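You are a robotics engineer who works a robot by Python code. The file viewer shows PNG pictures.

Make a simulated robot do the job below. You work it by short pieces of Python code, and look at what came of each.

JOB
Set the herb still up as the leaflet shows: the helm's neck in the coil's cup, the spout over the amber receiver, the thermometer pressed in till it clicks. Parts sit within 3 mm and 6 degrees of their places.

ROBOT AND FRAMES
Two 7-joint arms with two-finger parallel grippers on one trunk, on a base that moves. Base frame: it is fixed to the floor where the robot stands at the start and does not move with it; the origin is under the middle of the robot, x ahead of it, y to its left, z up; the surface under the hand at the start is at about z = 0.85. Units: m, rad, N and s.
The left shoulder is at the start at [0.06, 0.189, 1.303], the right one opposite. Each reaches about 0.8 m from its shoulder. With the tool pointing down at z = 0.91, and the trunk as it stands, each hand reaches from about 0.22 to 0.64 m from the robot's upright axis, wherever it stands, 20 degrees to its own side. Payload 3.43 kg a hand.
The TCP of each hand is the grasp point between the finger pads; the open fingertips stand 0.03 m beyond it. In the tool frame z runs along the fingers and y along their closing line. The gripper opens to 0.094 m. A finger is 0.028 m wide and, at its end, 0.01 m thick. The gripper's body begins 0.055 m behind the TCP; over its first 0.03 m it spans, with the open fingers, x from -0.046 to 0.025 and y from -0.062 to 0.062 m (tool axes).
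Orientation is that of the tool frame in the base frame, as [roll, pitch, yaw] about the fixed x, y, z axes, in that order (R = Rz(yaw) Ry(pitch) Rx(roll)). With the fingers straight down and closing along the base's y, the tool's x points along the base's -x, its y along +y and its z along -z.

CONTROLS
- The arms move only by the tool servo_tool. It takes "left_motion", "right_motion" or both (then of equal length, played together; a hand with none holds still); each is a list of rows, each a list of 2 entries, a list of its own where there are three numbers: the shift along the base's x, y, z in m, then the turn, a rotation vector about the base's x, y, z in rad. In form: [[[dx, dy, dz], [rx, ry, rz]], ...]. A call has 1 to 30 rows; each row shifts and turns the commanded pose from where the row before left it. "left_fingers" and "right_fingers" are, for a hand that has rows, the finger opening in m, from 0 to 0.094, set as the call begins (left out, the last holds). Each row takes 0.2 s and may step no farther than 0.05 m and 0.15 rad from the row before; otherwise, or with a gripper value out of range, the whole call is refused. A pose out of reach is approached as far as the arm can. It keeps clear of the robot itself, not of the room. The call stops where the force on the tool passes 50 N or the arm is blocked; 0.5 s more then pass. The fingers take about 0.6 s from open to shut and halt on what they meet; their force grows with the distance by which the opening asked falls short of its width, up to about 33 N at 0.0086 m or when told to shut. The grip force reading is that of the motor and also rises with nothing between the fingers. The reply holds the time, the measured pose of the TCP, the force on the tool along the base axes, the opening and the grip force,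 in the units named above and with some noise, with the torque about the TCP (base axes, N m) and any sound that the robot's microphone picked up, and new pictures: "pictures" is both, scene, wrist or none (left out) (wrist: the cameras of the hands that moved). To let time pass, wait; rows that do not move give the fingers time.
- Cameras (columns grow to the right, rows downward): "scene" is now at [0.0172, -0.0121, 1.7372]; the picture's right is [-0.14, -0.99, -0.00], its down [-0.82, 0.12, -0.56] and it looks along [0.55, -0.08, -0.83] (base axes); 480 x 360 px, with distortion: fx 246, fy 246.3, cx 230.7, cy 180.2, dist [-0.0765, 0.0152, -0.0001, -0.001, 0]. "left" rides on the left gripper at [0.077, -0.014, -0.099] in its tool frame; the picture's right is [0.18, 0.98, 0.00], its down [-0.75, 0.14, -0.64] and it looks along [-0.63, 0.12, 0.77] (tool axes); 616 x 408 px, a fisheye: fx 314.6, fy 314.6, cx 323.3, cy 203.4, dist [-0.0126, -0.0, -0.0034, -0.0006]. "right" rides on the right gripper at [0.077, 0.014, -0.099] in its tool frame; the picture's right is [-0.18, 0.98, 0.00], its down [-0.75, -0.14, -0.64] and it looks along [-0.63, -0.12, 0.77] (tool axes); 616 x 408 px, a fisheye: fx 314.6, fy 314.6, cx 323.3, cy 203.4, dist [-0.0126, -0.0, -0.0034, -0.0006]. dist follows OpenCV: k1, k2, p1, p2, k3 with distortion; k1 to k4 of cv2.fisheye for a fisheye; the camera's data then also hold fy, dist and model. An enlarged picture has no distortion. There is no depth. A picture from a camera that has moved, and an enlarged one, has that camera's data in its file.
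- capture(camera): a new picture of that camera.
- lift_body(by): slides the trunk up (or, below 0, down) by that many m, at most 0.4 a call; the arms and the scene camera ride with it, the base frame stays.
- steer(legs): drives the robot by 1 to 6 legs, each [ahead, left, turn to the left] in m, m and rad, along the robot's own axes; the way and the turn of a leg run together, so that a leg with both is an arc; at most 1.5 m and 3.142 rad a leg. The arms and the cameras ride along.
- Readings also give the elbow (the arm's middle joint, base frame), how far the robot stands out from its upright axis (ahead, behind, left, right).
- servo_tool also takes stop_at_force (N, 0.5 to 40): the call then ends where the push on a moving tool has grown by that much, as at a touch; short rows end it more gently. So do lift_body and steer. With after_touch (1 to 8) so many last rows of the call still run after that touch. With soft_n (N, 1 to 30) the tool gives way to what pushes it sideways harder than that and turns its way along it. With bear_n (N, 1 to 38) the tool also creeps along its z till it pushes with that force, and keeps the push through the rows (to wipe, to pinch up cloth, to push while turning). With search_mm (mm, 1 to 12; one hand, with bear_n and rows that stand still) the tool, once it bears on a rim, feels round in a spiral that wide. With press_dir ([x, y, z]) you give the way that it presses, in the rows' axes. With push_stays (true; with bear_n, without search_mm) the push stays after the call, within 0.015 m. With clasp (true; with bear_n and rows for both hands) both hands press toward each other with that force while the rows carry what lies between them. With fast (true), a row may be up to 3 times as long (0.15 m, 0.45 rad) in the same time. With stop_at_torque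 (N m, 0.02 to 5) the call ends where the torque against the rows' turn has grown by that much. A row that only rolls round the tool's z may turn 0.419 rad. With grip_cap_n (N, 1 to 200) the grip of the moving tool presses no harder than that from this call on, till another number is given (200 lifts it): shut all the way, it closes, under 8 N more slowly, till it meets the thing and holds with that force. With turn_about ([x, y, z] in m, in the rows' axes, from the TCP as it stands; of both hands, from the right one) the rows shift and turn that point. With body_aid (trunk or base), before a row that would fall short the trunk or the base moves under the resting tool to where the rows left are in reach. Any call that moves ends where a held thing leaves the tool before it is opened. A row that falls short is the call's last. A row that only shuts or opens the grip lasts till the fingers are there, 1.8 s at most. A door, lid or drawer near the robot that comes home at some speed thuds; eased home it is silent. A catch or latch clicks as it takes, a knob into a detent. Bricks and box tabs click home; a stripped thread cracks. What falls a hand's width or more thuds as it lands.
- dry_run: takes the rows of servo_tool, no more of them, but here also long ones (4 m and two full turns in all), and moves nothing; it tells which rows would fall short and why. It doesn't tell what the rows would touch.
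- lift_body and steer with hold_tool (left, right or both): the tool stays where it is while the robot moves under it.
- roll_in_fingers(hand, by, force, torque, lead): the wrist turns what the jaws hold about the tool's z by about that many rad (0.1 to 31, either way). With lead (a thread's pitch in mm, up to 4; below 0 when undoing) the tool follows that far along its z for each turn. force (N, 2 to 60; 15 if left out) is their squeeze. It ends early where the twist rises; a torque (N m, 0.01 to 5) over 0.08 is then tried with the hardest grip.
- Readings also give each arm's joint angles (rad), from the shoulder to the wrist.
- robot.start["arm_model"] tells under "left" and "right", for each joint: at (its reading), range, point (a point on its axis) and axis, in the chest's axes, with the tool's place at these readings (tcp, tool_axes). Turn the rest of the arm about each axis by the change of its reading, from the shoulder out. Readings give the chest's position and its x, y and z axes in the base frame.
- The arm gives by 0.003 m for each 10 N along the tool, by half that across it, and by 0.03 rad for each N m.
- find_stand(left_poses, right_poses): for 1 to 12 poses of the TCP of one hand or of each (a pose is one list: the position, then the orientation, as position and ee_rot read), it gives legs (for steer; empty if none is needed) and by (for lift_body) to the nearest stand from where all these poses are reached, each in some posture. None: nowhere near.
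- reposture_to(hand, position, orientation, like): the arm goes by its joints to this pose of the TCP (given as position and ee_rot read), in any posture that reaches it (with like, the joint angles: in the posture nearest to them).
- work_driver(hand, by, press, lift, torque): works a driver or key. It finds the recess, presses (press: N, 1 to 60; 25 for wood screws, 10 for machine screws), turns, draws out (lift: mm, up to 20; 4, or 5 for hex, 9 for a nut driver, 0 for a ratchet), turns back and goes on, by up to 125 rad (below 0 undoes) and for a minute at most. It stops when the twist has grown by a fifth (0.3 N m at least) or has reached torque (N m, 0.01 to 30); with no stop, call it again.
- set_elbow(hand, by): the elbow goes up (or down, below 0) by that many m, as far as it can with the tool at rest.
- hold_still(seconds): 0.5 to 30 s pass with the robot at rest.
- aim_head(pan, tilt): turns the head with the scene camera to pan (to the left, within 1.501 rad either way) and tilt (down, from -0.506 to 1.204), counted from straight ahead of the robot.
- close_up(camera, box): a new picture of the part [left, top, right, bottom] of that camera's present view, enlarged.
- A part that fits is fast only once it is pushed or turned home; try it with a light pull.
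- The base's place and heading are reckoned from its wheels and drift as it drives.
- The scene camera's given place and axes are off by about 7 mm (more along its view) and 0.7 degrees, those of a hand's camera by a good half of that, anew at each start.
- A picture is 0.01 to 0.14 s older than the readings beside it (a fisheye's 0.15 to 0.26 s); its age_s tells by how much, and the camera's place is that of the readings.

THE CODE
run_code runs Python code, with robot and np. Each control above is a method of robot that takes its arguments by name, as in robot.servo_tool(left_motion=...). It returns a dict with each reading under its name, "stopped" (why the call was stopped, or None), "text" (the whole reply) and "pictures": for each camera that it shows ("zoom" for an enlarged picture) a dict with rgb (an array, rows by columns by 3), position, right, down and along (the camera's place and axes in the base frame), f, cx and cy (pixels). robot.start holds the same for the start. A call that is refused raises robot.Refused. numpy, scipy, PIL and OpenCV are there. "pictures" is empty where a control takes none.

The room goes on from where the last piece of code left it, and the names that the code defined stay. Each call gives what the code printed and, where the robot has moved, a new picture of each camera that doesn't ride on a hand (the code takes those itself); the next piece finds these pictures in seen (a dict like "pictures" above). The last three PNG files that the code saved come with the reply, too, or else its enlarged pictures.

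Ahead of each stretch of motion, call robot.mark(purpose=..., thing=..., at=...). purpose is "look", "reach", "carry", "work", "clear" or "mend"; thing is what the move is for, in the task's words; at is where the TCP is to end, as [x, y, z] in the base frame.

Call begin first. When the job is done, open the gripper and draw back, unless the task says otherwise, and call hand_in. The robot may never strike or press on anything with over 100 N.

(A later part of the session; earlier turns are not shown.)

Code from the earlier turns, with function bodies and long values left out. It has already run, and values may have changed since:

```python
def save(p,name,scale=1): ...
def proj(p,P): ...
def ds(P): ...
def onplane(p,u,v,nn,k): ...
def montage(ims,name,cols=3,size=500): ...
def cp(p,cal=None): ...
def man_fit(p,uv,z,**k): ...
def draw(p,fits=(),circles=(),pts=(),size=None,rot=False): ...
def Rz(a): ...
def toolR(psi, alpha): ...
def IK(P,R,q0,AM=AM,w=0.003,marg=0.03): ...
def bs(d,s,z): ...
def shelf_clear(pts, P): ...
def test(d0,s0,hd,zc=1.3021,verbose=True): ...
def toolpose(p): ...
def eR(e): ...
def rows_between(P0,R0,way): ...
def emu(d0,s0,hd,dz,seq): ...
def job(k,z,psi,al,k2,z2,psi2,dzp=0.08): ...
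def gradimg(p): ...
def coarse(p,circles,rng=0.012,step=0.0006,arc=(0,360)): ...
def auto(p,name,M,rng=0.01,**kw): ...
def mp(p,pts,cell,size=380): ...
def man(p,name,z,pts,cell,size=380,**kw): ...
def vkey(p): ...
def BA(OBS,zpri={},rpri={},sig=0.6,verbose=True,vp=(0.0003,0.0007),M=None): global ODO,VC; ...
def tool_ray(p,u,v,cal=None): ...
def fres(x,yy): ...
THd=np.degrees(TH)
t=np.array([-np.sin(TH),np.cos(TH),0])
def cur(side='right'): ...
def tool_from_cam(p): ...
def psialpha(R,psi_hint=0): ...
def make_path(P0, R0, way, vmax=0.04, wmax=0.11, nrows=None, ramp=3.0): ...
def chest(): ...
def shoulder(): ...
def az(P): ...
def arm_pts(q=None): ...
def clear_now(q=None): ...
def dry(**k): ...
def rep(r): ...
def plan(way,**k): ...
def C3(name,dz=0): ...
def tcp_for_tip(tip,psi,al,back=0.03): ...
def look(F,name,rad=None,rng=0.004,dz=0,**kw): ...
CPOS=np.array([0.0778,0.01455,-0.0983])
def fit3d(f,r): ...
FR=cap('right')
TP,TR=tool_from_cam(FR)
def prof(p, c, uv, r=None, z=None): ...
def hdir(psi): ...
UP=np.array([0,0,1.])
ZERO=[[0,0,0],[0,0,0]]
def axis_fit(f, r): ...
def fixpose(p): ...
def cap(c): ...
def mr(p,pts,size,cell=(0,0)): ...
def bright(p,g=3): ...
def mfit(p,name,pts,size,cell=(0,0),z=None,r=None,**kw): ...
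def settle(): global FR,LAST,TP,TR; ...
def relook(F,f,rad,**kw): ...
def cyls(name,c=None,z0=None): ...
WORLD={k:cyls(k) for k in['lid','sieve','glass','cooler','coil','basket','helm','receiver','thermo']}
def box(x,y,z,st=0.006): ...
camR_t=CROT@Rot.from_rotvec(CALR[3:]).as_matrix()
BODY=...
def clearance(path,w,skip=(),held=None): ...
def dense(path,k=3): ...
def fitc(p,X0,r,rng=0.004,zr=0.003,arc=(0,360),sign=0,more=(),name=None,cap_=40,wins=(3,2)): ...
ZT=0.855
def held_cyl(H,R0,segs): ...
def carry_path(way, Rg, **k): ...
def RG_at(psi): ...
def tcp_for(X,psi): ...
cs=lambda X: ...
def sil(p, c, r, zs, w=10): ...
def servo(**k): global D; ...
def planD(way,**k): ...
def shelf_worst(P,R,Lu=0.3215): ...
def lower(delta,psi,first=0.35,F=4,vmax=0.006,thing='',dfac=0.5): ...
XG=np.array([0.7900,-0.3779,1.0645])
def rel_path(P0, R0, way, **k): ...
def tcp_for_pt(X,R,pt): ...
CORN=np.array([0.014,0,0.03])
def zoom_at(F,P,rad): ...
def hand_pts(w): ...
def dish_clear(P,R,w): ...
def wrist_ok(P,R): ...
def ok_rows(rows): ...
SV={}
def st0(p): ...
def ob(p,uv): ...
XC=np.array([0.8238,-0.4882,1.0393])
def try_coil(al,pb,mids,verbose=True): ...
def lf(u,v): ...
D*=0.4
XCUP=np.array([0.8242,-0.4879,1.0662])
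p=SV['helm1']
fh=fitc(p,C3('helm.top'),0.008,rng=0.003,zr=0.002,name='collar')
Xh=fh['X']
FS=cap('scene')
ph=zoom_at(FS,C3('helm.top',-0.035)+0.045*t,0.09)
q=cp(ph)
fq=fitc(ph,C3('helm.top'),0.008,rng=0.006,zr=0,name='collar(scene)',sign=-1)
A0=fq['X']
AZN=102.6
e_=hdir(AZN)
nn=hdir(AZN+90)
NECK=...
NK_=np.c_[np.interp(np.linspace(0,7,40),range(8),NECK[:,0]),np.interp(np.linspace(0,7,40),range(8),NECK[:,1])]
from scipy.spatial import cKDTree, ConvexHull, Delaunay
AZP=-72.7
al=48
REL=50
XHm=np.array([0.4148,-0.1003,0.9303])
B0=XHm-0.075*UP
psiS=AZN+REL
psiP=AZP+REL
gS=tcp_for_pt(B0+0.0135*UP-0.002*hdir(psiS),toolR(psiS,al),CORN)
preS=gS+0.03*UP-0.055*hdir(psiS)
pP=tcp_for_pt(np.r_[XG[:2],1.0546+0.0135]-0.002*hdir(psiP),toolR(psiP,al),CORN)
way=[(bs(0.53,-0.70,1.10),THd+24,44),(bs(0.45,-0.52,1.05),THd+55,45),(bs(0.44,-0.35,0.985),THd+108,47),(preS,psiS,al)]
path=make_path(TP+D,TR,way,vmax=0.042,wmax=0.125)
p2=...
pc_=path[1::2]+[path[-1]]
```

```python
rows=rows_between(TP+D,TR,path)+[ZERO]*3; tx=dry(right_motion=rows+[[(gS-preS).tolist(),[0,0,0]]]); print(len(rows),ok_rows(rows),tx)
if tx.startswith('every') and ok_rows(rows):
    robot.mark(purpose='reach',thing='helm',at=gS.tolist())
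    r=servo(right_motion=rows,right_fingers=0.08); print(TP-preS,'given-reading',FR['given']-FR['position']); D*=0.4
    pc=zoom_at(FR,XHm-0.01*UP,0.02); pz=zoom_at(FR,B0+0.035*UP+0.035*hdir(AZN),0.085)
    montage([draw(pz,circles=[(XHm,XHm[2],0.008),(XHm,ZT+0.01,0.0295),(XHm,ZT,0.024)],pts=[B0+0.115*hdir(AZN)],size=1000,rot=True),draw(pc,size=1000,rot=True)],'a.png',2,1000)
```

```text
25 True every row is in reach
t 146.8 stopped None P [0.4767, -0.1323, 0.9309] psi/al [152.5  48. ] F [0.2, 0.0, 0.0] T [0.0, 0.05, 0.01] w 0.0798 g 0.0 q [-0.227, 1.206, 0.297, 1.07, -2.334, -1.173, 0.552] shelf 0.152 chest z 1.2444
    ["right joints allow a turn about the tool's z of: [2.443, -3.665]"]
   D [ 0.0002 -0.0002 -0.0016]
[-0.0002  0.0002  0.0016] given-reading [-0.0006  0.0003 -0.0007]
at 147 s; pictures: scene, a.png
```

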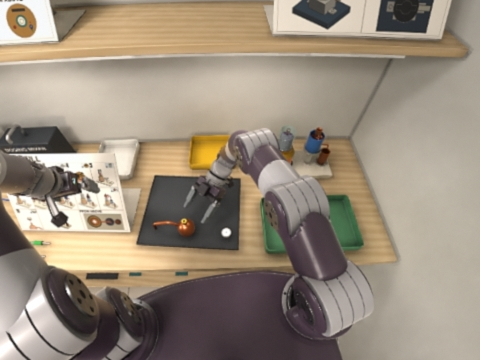

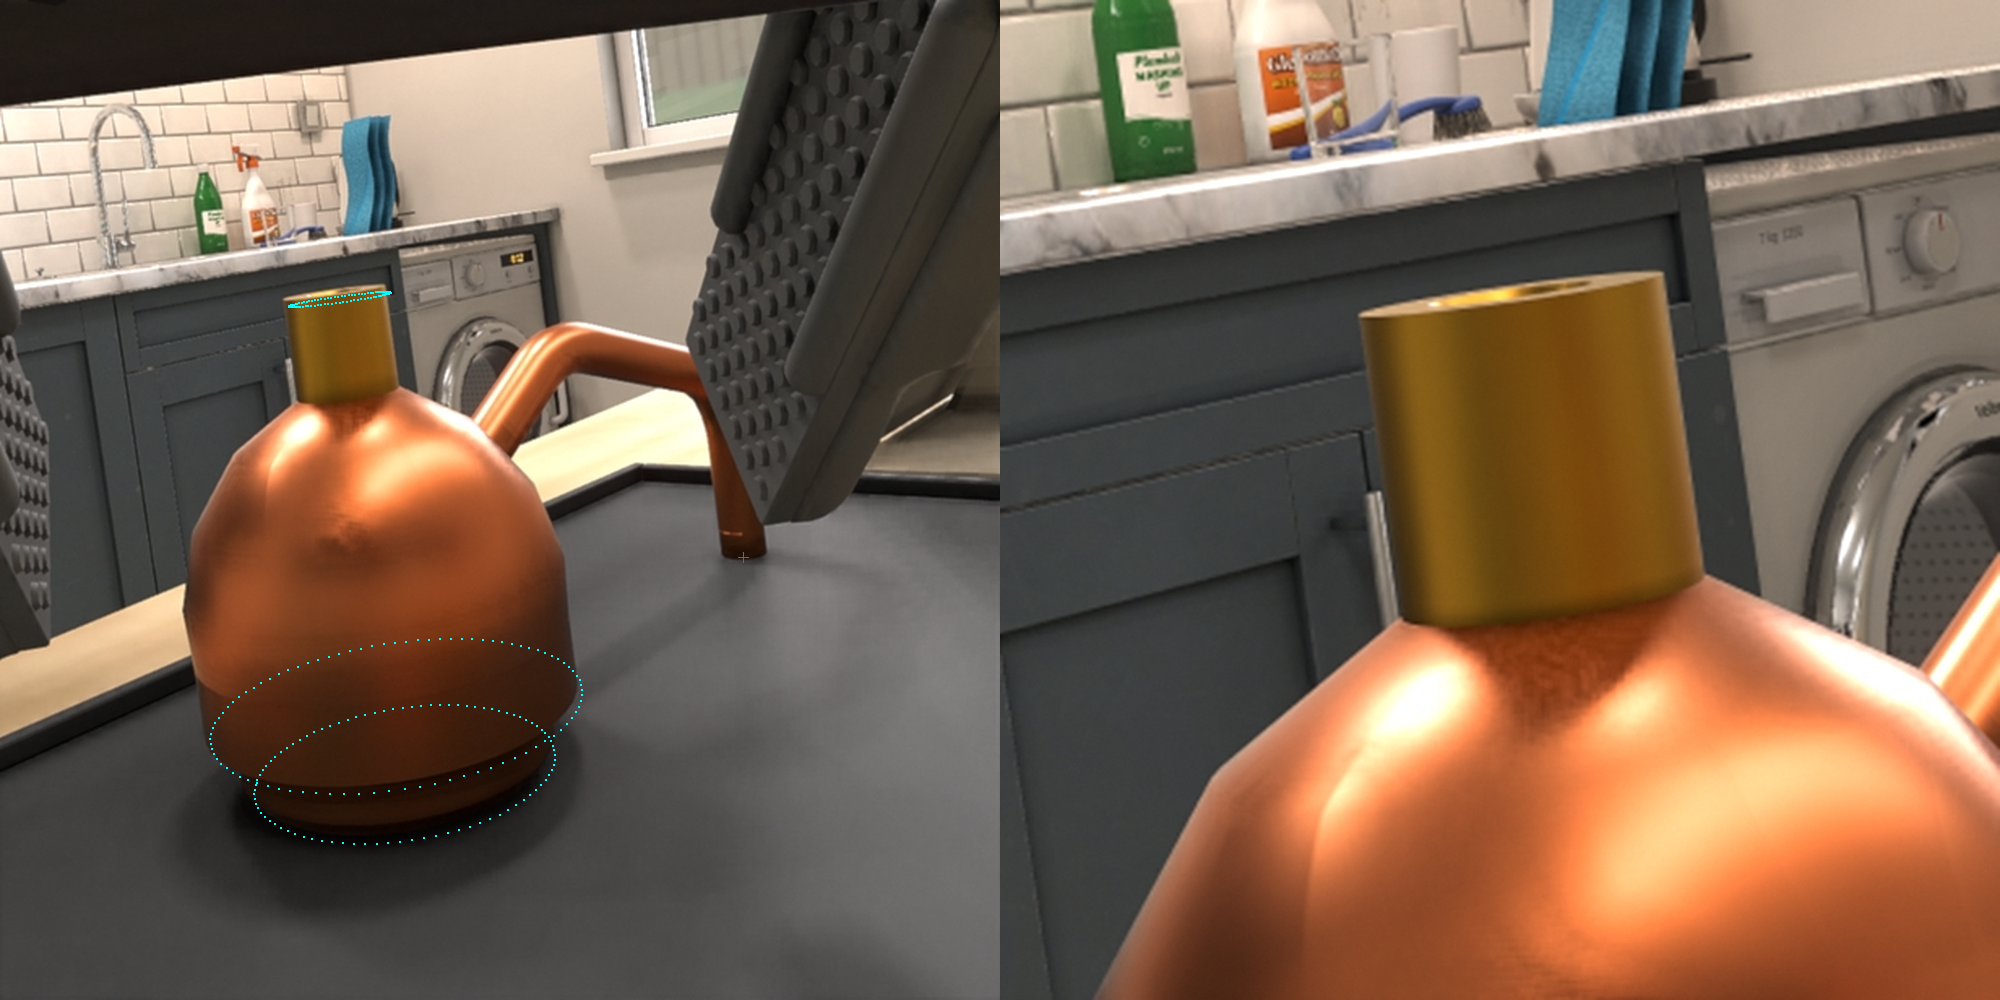

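```python
c_=sil(pc,XHm,0.008,XHm[2]-np.linspace(0.003,0.012,8)); dz=0.001
for h in(0.004,0.013,0.016,0.022,0.026,0.03,0.034,0.038): print(h,end=' '); sil(pz,c_,0.0295 if h>0.01 else 0.024,ZT+dz+h+np.array([-0.0005,0,0.0005]))
fs=man_fit(pz,mr(pz,[(207,745),(250,778),(330,787),(450,773),(540,735),(577,695)],1000),ZT+dz+0.01,arc=(-65,65),wins=(3,2)); print(fs['c'],fs['r'],fs['frac'],c_)
gS=tcp_for_pt(np.r_[c_,ZT+dz+0.0135]-0.002*hdir(psiS),toolR(psiS,al),CORN)
robot.mark(purpose='reach',thing='helm',at=gS.tolist())
r=servo(right_motion=planD([(gS,psiS,al)],vmax=0.016,ramp=2)); print(TP-gS)
r=servo(right_motion=[ZERO,ZERO],right_fingers=0.0); print('given-reading',FR['given']-FR['position'])
pz=zoom_at(FR,B0+0.035*UP+0.03*hdir(AZN),0.075); ph=zoom_at(FR,B0+0.035*UP,0.045)
montage([draw(pz,circles=[(c_,XHm[2]+dz,0.008),(c_,ZT+dz+0.01,0.0295)],pts=[np.r_[c_,ZT+dz]+0.115*hdir(AZN)],size=1000,rot=True),draw(ph,size=1000,rot=True)],'a.png',2,1000)
```

```text
lateral 0.0007 dr 0.0001
0.004 lateral 0.0001 dr 0.0024
0.013 lateral -0.0001 dr 0.0001
0.016 lateral -0.0001 dr 0.0001
0.022 lateral -0.0000 dr 0.0002
0.026 lateral -0.0001 dr 0.0004
0.03 lateral -0.0001 dr 0.0005
0.034 lateral -0.0000 dr -0.0005
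0.038 lateral -0.0002 dr -0.0015
[ 0.4144 -0.1008] 0.029506869851143355 1.0 [ 0.4144 -0.1009]
t 148.3 stopped None P [0.4269, -0.107, 0.8984] psi/al [152.5  48. ] F [0.5, -0.5, 0.6] T [0.0, 0.0, 0.01] w 0.0798 g 0.0 q [-0.333, 1.229, 0.349, 1.093, -2.224, -1.07, 0.508] shelf 0.182 chest z 1.2444
    ["right joints allow a turn about the tool's z of: [2.443, -3.665]"]
   D [ 0.0008 -0.0008  0.0016]
[-0.0008  0.0008 -0.0016]
t 149.1 stopped None P [0.4268, -0.1074, 0.8986] psi/al [152.5  48.1] F [-1.4, -0.5, 3.5] T [-0.09, 0.05, -0.03] w 0.0584 g 33.4 q [-0.332, 1.23, 0.349, 1.091, -2.222, -1.073, 0.508] shelf 0.183 chest z 1.2444
    ["right joints allow a turn about the tool's z of: [2.443, -3.665]"]
   D [ 0.0009 -0.0004  0.0014]
given-reading [-0.0003  0.0004  0.0016]
at 149 s; pictures: scene, a.png
```

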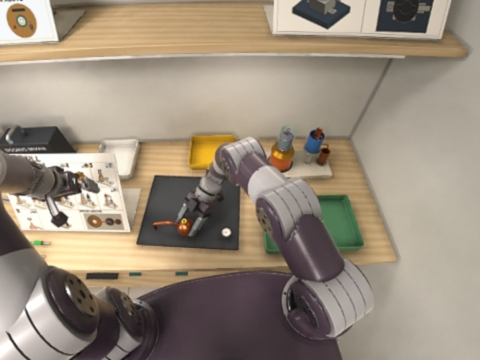

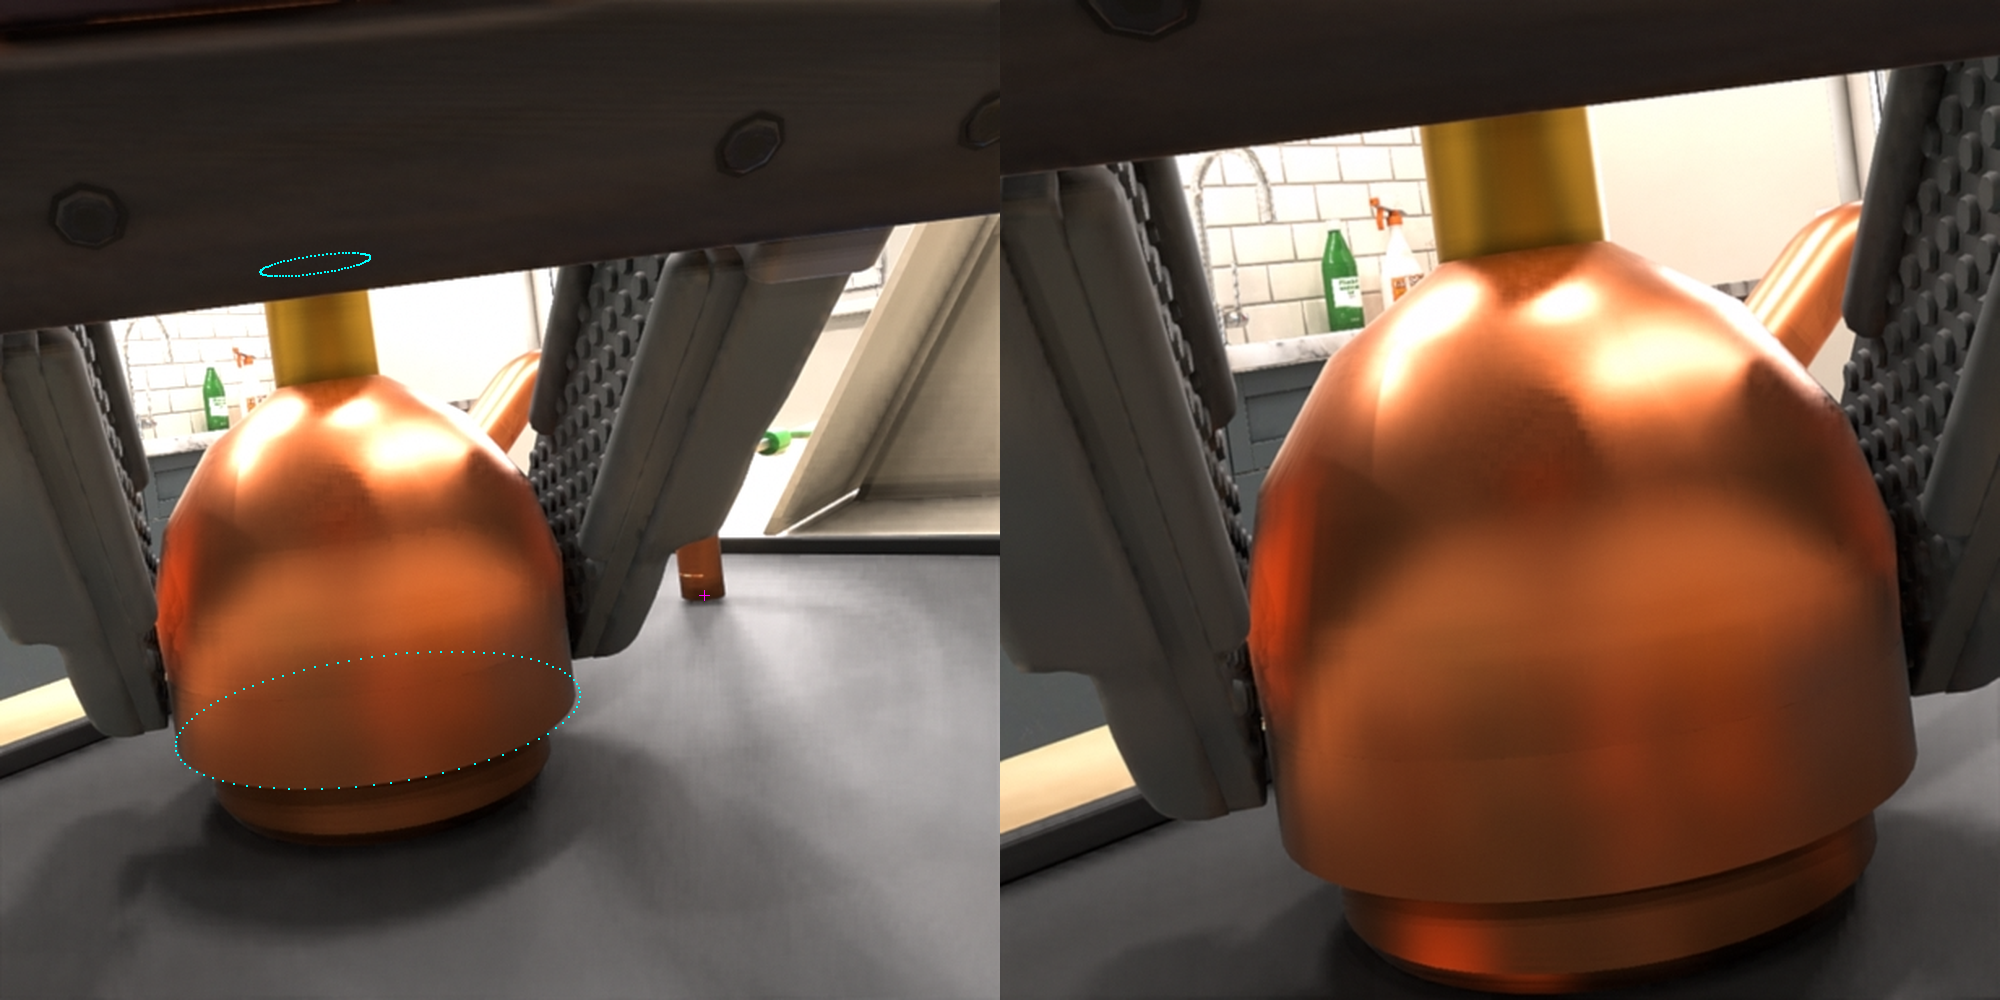

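```python
print(WORLD.keys())
print(TP,psialpha(TR),D)
print(NK_, pP, gS, c_)
```

```text
dict_keys(['helm', 'thermo', 'neck', 'boiler', 'dish', 'lid', 'glass', 'basket', 'green', 'receiver', 'cooler', 'coil'])
[ 0.4268 -0.1074  0.8986] (np.float64(152.47941902392844), np.float64(48.12872044654859)) [ 0.0009 -0.0004  0.0014]
[[0.024  0.044 ]
 [0.0269 0.0453]
 [0.0297 0.0465]
 [0.0326 0.0478]
 [0.0355 0.049 ]
 [0.0384 0.0503]
 [0.0412 0.0514]
 [0.0441 0.0523]
 [0.047  0.0532]
 [0.0498 0.0541]
 [0.0527 0.055 ]
 [0.0556 0.0559]
 [0.0589 0.0552]
 [0.0623 0.0543]
 [0.0657 0.0534]
 [0.0692 0.0525]
 [0.0726 0.0516]
 [0.0765 0.0505]
 [0.0817 0.0489]
 [0.0869 0.0473]
 [0.0921 0.0457]
 [0.0973 0.0441]
 [0.1025 0.0425]
 [0.1053 0.0408]
 [0.1071 0.0392]
 [0.1089 0.0376]
 [0.1107 0.036 ]
 [0.1125 0.0344]
 [0.114  0.0326]
 [0.1142 0.0299]
 [0.1144 0.0272]
 [0.1146 0.0245]
 [0.1147 0.0218]
 [0.1149 0.0192]
 [0.115  0.0163]
 [0.115  0.0132]
 [0.115  0.0102]
 [0.115  0.0071]
 [0.115  0.0041]
 [0.115  0.001 ]] [ 0.7762 -0.3721  1.0986] [ 0.4277 -0.1078  0.9   ] [ 0.4144 -0.1009]
at 149 s; pictures: none, as the robot has not moved
```

```python
RG=TR.copy(); HB=np.r_[c_,0.856]; HOLD=TR.T@(HB-TP); print(HOLD)
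WH=WORLD.pop('helm'); WN=WORLD.pop('neck')
un=np.r_[hdir(AZN)[:2],0]
neckW=np.array([un*r+UP*h for r,h in NK_]); neckW=np.r_[neckW+0.005*UP,neckW-0.005*UP*(neckW[:,2:3]>0.006)]
HELD=np.r_[held_cyl(HOLD,TR,[(0.024,0),(0.0295,0.01),(0.03,0.03),(0.026,0.045),(0.008,0.075)]),neckW@TR+HOLD]
TIPH=HOLD+TR.T@(un*0.115)
pP2=tcp_for(np.r_[XG[:2],XG[2]-0.010],psiP); print(pP2,pP)
way=[(TP+0.05*UP,psiS-3),(bs(0.39,-0.29,1.04),THd+75),(bs(0.42,-0.43,1.11),THd+10),(bs(0.55,-0.52,1.135),psiP+3),(pP2+0.028*UP,psiP)]
path=carry_path(way,RG,vmax=0.04,wmax=0.125); print(len(path))
for P,R in path: print(np.round(ds(P),3),np.round(psialpha(R),1),'bottom',np.round(ds(P+R@HOLD),3),'tip',np.round(ds(P+R@TIPH),3),shelf_worst(P,R))
print(clearance(dense(path),0.058,held=HELD))
```

```text
[ 0.0224 -0.0001  0.0388]
[ 0.7771 -0.3725  1.0971] [ 0.7762 -0.3721  1.0986]
31
[ 0.381 -0.22   0.905] [152.2  48.1] bottom [ 0.371 -0.21   0.863] tip [ 0.378 -0.095  0.863] 0.176
[ 0.381 -0.22   0.925] [151.4  48.1] bottom [ 0.371 -0.21   0.883] tip [ 0.38  -0.095  0.883] 0.168
[ 0.381 -0.22   0.958] [147.9  48.1] bottom [ 0.372 -0.21   0.915] tip [ 0.388 -0.096  0.915] 0.157
[ 0.382 -0.225  0.98 ] [140.7  48.1] bottom [ 0.374 -0.214  0.938] tip [ 0.404 -0.103  0.938] 0.151
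[ 0.383 -0.233  0.994] [133.6  48.1] bottom [ 0.376 -0.22   0.951] tip [ 0.42  -0.114  0.951] 0.151
[ 0.384 -0.241  1.003] [126.4  48.1] bottom [ 0.379 -0.228  0.961] tip [ 0.435 -0.128  0.961] 0.153
[ 0.385 -0.25   1.011] [119.3  48.1] bottom [ 0.381 -0.236  0.969] tip [ 0.45  -0.144  0.969] 0.158
[ 0.386 -0.259  1.018] [112.1  48.1] bottom [ 0.384 -0.246  0.976] tip [ 0.464 -0.162  0.976] 0.164
[ 0.387 -0.269  1.025] [105.   48.1] bottom [ 0.387 -0.255  0.982] tip [ 0.476 -0.183  0.982] 0.171
[ 0.388 -0.28   1.032] [97.8 48.1] bottom [ 0.39  -0.266  0.989] tip [ 0.488 -0.205  0.989] 0.179
[ 0.39 -0.29  1.04] [90.7 48.1] bottom [ 0.394 -0.277  0.998] tip [ 0.498 -0.228  0.998] 0.188
[ 0.392 -0.302  1.049] [83.6 48.1] bottom [ 0.397 -0.289  1.007] tip [ 0.506 -0.254  1.007] 0.198
[ 0.393 -0.317  1.058] [76.4 48.1] bottom [ 0.4   -0.304  1.016] tip [ 0.513 -0.283  1.016] 0.208
[ 0.394 -0.332  1.067] [69.3 48.1] bottom [ 0.403 -0.321  1.024] tip [ 0.517 -0.314  1.024] 0.218
[ 0.396 -0.349  1.075] [62.1 48.1] bottom [ 0.406 -0.339  1.033] tip [ 0.521 -0.346  1.033] 0.228
[ 0.399 -0.366  1.083] [55.  48.1] bottom [ 0.409 -0.357  1.041] tip [ 0.522 -0.379  1.041] 0.238
[ 0.402 -0.383  1.091] [47.8 48.1] bottom [ 0.414 -0.376  1.048] tip [ 0.523 -0.411  1.048] 0.246
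[ 0.406 -0.4    1.098] [40.7 48.1] bottom [ 0.419 -0.394  1.055] tip [ 0.523 -0.442  1.055] 0.254
[ 0.412 -0.415  1.104] [33.5 48.1] bottom [ 0.425 -0.411  1.061] tip [ 0.523 -0.472  1.061] 0.254
[ 0.419 -0.429  1.11 ] [26.4 48.1] bottom [ 0.433 -0.427  1.067] tip [ 0.522 -0.499  1.067] 0.25
[ 0.429 -0.441  1.114] [19.2 48.1] bottom [ 0.443 -0.44   1.072] tip [ 0.522 -0.524  1.072] 0.246
[ 0.441 -0.452  1.119] [12.1 48.1] bottom [ 0.455 -0.453  1.076] tip [ 0.523 -0.545  1.076] 0.234
[ 0.456 -0.463  1.123] [ 4.9 48.1] bottom [ 0.469 -0.465  1.081] tip [ 0.525 -0.566  1.081] 0.216
[ 0.473 -0.474  1.127] [-2.2 48.1] bottom [ 0.486 -0.478  1.084] tip [ 0.529 -0.585  1.084] 0.195
[ 0.494 -0.487  1.131] [-9.4 48.1] bottom [ 0.507 -0.493  1.088] tip [ 0.536 -0.604  1.088] 0.171
[ 0.524 -0.504  1.134] [-16.4  48.1] bottom [ 0.535 -0.512  1.091] tip [ 0.551 -0.626  1.091] 0.146
[ 0.558 -0.525  1.135] [-20.2  48.1] bottom [ 0.569 -0.533  1.092] tip [ 0.577 -0.648  1.092] 0.132
[ 0.593 -0.544  1.132] [-21.8  48.1] bottom [ 0.604 -0.552  1.09 ] tip [ 0.609 -0.667  1.09 ] 0.106
[ 0.622 -0.559  1.128] [-22.5  48.1] bottom [ 0.633 -0.567  1.086] tip [ 0.637 -0.682  1.086] 0.088
[ 0.64  -0.567  1.126] [-22.7  48.1] bottom [ 0.651 -0.576  1.083] tip [ 0.654 -0.691  1.083] 0.08
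[ 0.646 -0.57   1.125] [-22.7  48.1] bottom [ 0.657 -0.579  1.082] tip [ 0.66  -0.694  1.082] 0.077
{('tray', 'fing'): 0.015, ('glass', 'held'): 0.018, ('basket', 'held'): 0.013, ('coil', 'held'): 0.017, ('tray', 'held'): 0.003}
at 149 s; pictures: none, as the robot has not moved
```

```python
rows=rows_between(TP,TR,path); print(ok_rows(rows), dry(right_motion=rows[:30]))
robot.mark(purpose='carry',thing='helm',at=path[-1][0].tolist())
p1=carry_path([(TP+0.05*UP,psiS-3)],RG,vmax=0.025,ramp=1.5)
r=servo(right_motion=rows_between(TP,TR,p1)+[ZERO]*2)
FR=cap('right'); HBn=TP+TR@HOLD
z1=zoom_at(FR,HBn+0.04*UP,0.05); z2=zoom_at(FR,TP+TR@TIPH+0.015*UP,0.035)
def helm_ov(p,size=700):
    H0=TP+TR@HOLD; u=(TR@(TIPH-HOLD)); u/=np.linalg.norm(u)
    return draw(p,circles=[(H0[:2],H0[2]+0.010,0.0295),(H0[:2],H0[2],0.024),(H0[:2],H0[2]+0.075,0.008)],pts=[H0+u*r+UP*h for r,h in NK_[::3]]+[TP+TR@TIPH],size=size,rot=True)
montage([helm_ov(z1),helm_ov(z2)],'a.png',cols=2,size=700); helm_ov(FR,1000).save('b.png')
```

```text
True every row is in reach
t 150.5 stopped None P [0.427, -0.1072, 0.9484] psi/al [150.  48.] F [0.3, 0.1, -1.0] T [-0.01, -0.02, 0.01] w 0.0584 g 32.8 q [-0.328, 1.051, 0.382, 1.232, -2.192, -1.058, 0.517] shelf 0.152 chest z 1.2444
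    ["right joints allow a turn about the tool's z of: [2.443, -3.665]"]
   D [ 0.0007 -0.0006  0.0016]
at 150 s; pictures: scene, a.png, b.png
```

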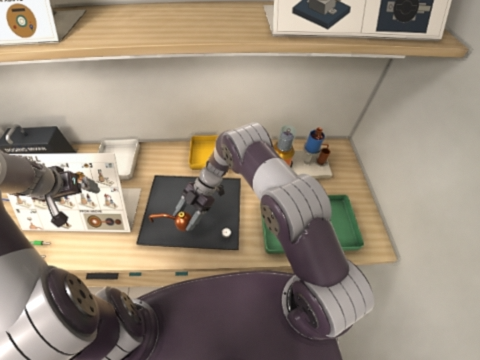

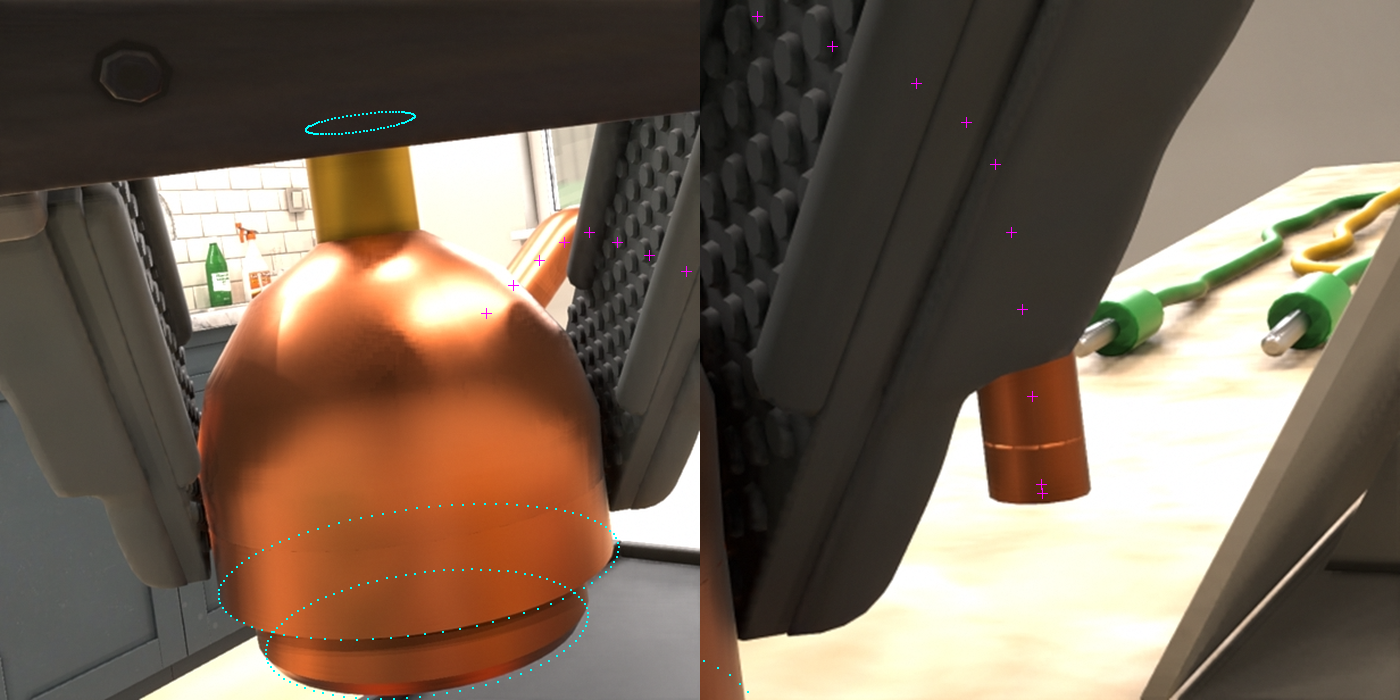

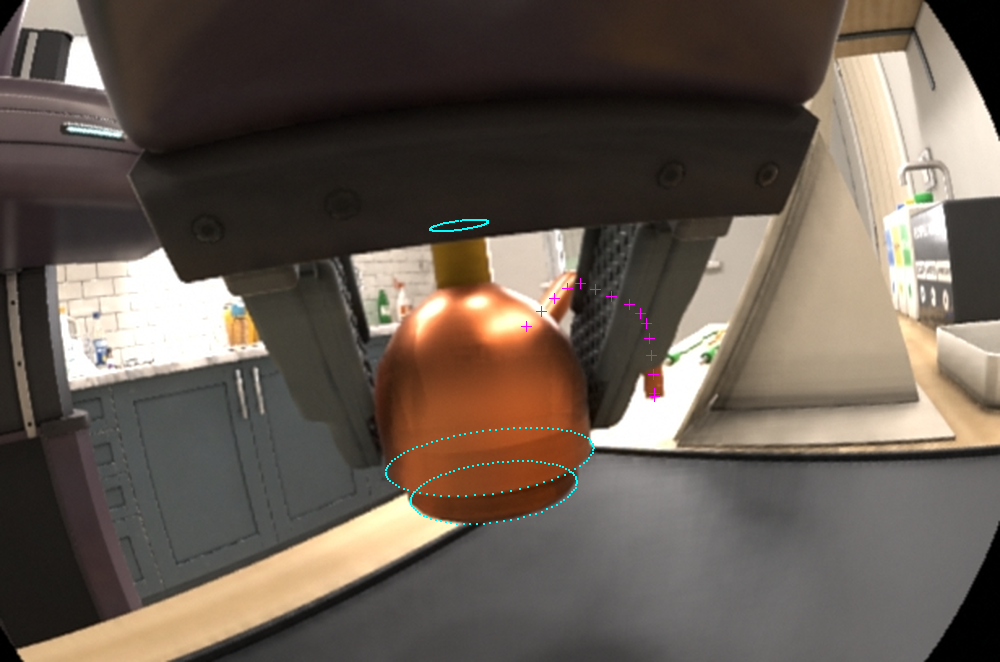

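```python
way=[(bs(0.39,-0.29,1.04),THd+75),(bs(0.42,-0.43,1.11),THd+10),(bs(0.55,-0.52,1.135),psiP+3),(pP2+0.027*UP,psiP)]
for wm in (0.125,0.13,0.135,0.14):
    path=carry_path(way,RG,vmax=0.04,wmax=wm,ramp=2.0); rows=rows_between(TP,TR,path)
    print(wm,len(rows),ok_rows(rows))
    if len(rows)<=28: break
print(dry(right_motion=rows)); print(clearance(dense(path),0.058,held=HELD), min(shelf_worst(P,R) for P,R in path))
```

```text
0.125 29 True
0.13 28 True
every row is in reach
{('glass', 'held'): 0.017, ('basket', 'held'): 0.012, ('coil', 'held'): 0.016} 0.077
at 150 s; pictures: scene
```

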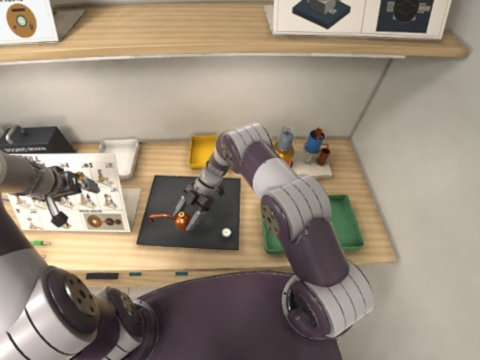

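```python
robot.mark(purpose='carry',thing='helm',at=path[-1][0].tolist())
r=servo(right_motion=rows+[ZERO]*2); D*=0.5
FR=cap('right'); HBn=TP+TR@HOLD; print(HBn,TP+TR@TIPH)
z1=zoom_at(FR,(HBn+XG)/2,0.042); z2=zoom_at(FR,(TP+TR@TIPH+XCUP)/2,0.025)
def helm_ov(p,size=700):
    H0=TP+TR@HOLD; u=(TR@(TIPH-HOLD)); u/=np.linalg.norm(u); T0=TP+TR@TIPH
    return draw(p,circles=[(H0[:2],H0[2]+0.010,0.0295),(H0[:2],H0[2],0.024),(T0[:2],T0[2],0.0045),(XG[:2],XG[2],0.029),(XG[:2],XG[2],0.0255),(XCUP[:2],XCUP[2],0.0095),(XC[:2],XC[2],0.029)],size=size,rot=True)
montage([helm_ov(z1),helm_ov(z2),draw(z1,size=700,rot=True),draw(z2,size=700,rot=True)],'a.png',cols=2,size=700); draw(FR,size=1000,rot=True).save('b.png')
```

```text
t 156.5 stopped None P [0.778, -0.3728, 1.1236] psi/al [-23.1  47.8] F [0.3, 0.1, -0.9] T [0.04, 0.04, 0.01] w 0.0584 g 32.6 q [0.009, 0.703, 0.178, 1.538, 1.677, -0.564, -1.091] shelf 0.072 chest z 1.2445
    ["right joints allow a turn about the tool's z of: [4.712, -1.92]"]
   D [-0.0002 -0.0003  0.0021]
[ 0.7906 -0.3783  1.0809] [ 0.8242 -0.4882  1.0806]
at 157 s; pictures: scene, a.png, b.png
```

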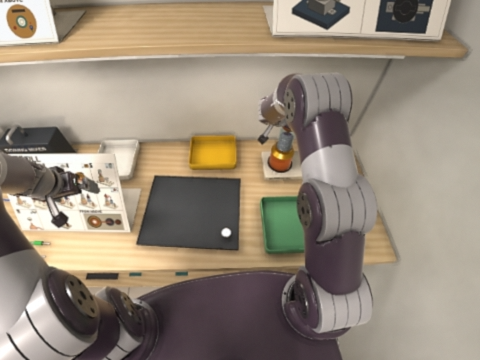

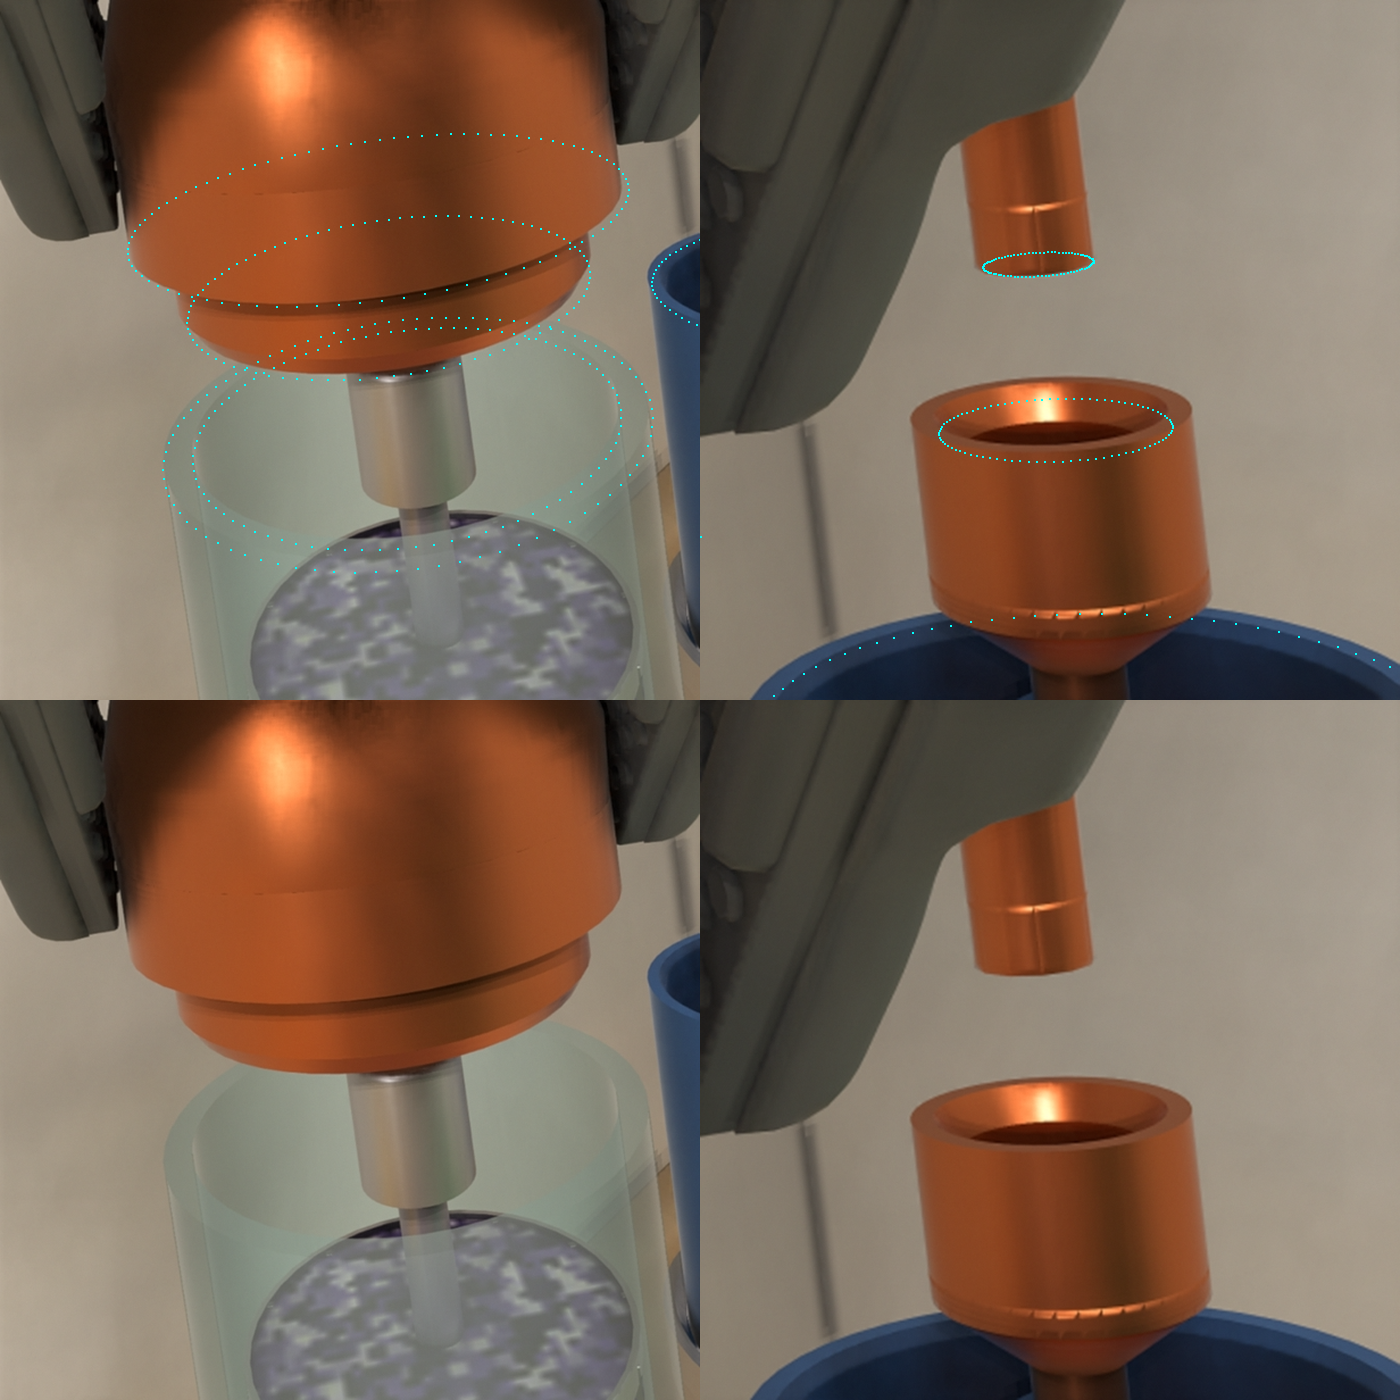

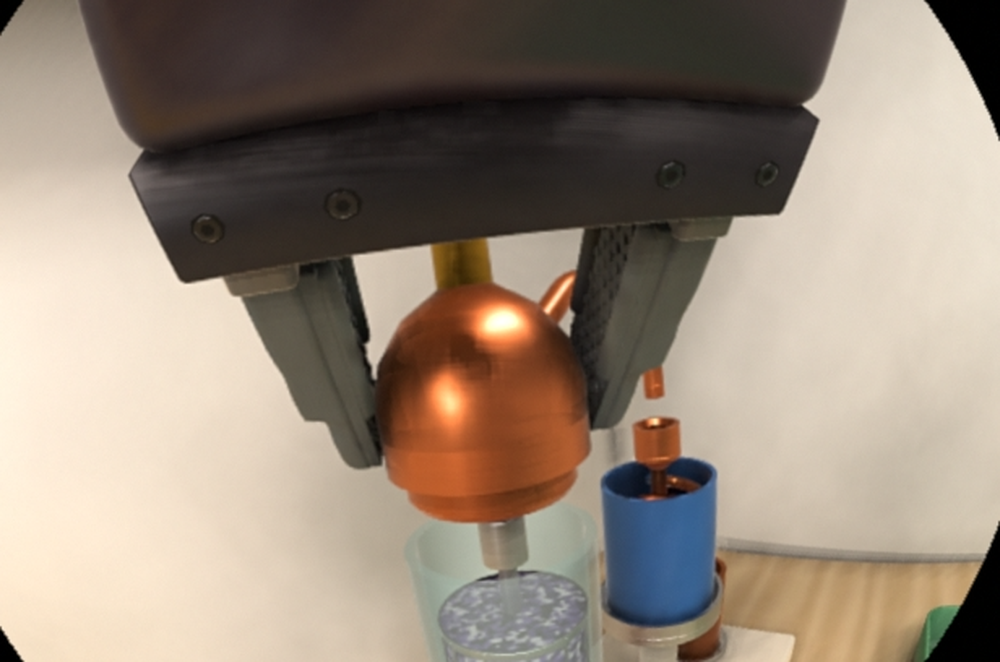

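```python
H0=TP+TR@HOLD; T0=TP+TR@TIPH
fh=fitc(z1,H0+0.010*UP,0.029,rng=0.002,zr=0.002,arc=(-75,75),name='shoulder')
fg=fitc(z1,XG,0.029,rng=0.002,zr=0.002,arc=(-130,130),name='glass')
fc=fitc(z2,XCUP+[0,0,0.001],0.0115,rng=0.002,zr=0.002,name='cup')
sh=sil(z1,H0,0.029,H0[2]+np.arange(0.011,0.018,0.001)); sg=sil(z1,XG,0.029,XG[2]-np.arange(0.002,0.015,0.001))
st=sil(z2,T0,0.005,T0[2]+np.arange(0.001,0.008,0.001)); sc=sil(z2,XCUP,0.0115,XCUP[2]-np.arange(0.001,0.012,0.001))
print('lateral helm-glass',sh-sg,'tip-cup',st-sc)
print(axis_fit(fg,0.029)); 
montage([draw(z1,[fh,fg],size=800,rot=True),draw(z2,[fc],size=800,rot=True)],'a.png',cols=2,size=800)
```

```text
shoulder [ 0.7904 -0.3777  1.0912] d [-0.0002  0.0005  0.0003] rms 0.51 frac 0.94
glass [ 0.7909 -0.3784  1.0651] d [ 0.0009 -0.0005  0.0006] rms 0.43 frac 0.69
cup [ 0.8247 -0.488   1.0675] d [ 0.0005 -0.0001  0.0003] rms 0.50 frac 0.90
lateral 0.0003 dr 0.0001
lateral -0.0010 dr 0.0006
lateral 0.0003 dr -0.0002
lateral 0.0003 dr -0.0001
lateral helm-glass [0.0012 0.0007] tip-cup [ 0.     -0.0003]
(array([ 0.791 , -0.3784,  1.0651]), array([-0.0006,  0.0017]))
at 157 s; pictures: a.png
```

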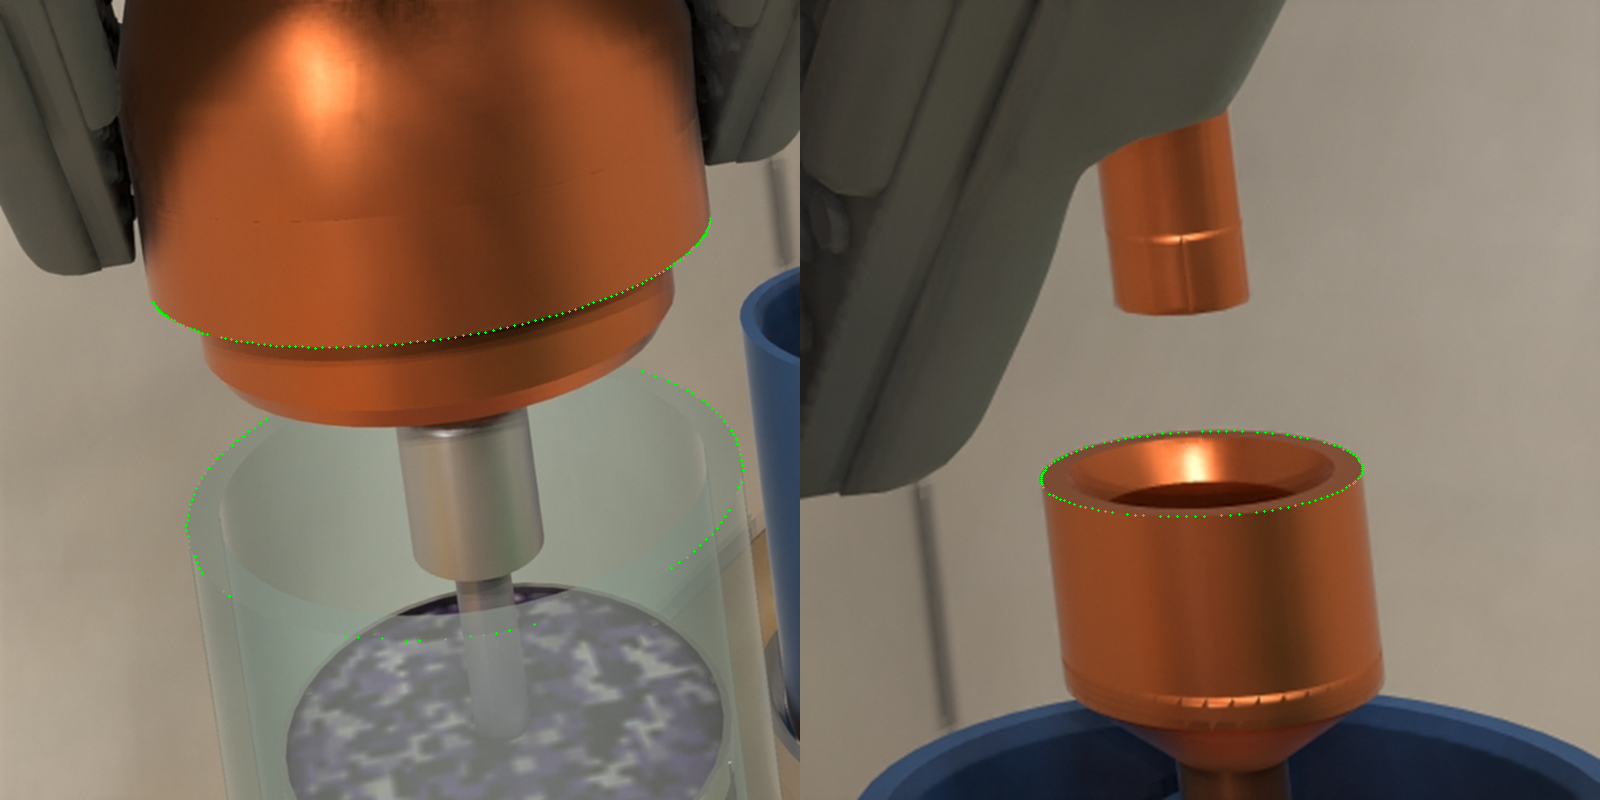

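```python
r=lower([0.0004,-0.0006,-0.0272],psialpha(TR)[0],first=0.35,F=4.5,vmax=0.005,thing='helm')
FR=cap('right'); HBn=TP+TR@HOLD; print(HBn,TP+TR@TIPH)
z1=zoom_at(FR,XG+0.005*UP,0.042); z2=zoom_at(FR,XCUP,0.025)
montage([draw(z1,size=800,rot=True),draw(z2,size=800,rot=True)],'a.png',cols=2,size=800); draw(FR,size=1000,rot=True).save('b.png')
```

```text
t 158.3 stopped stopped in row 6 (right hand): the force on the tool changed by as much as was asked; the commanded pose now lies on the row's line, as far along as the tool got P [0.778, -0.3732, 1.107] psi/al [-23.1  48.2] F [0.0, -0.2, -1.0] T [0.01, 0.0, -0.01] w 0.0584 g 33.5 q [0.009, 0.716, 0.215, 1.529, 1.593, -0.564, -0.995] shelf 0.08 chest z 1.2458
    ["right joints allow a turn about the tool's z of: [4.712, -1.92]", "stopped in row 6 (right hand): the force on the tool changed by as much as was asked; the commanded pose now lies on the row's line, as far along as the tool got"]
   D [ 0.0003 -0.0003  0.    ]
left to go [ 0.0004 -0.0002 -0.0106] part [ 0.791  -0.3787  1.0644]
[ 0.791  -0.3787  1.0644] [ 0.8246 -0.4887  1.0644]
at 158 s; pictures: scene, a.png, b.png
```

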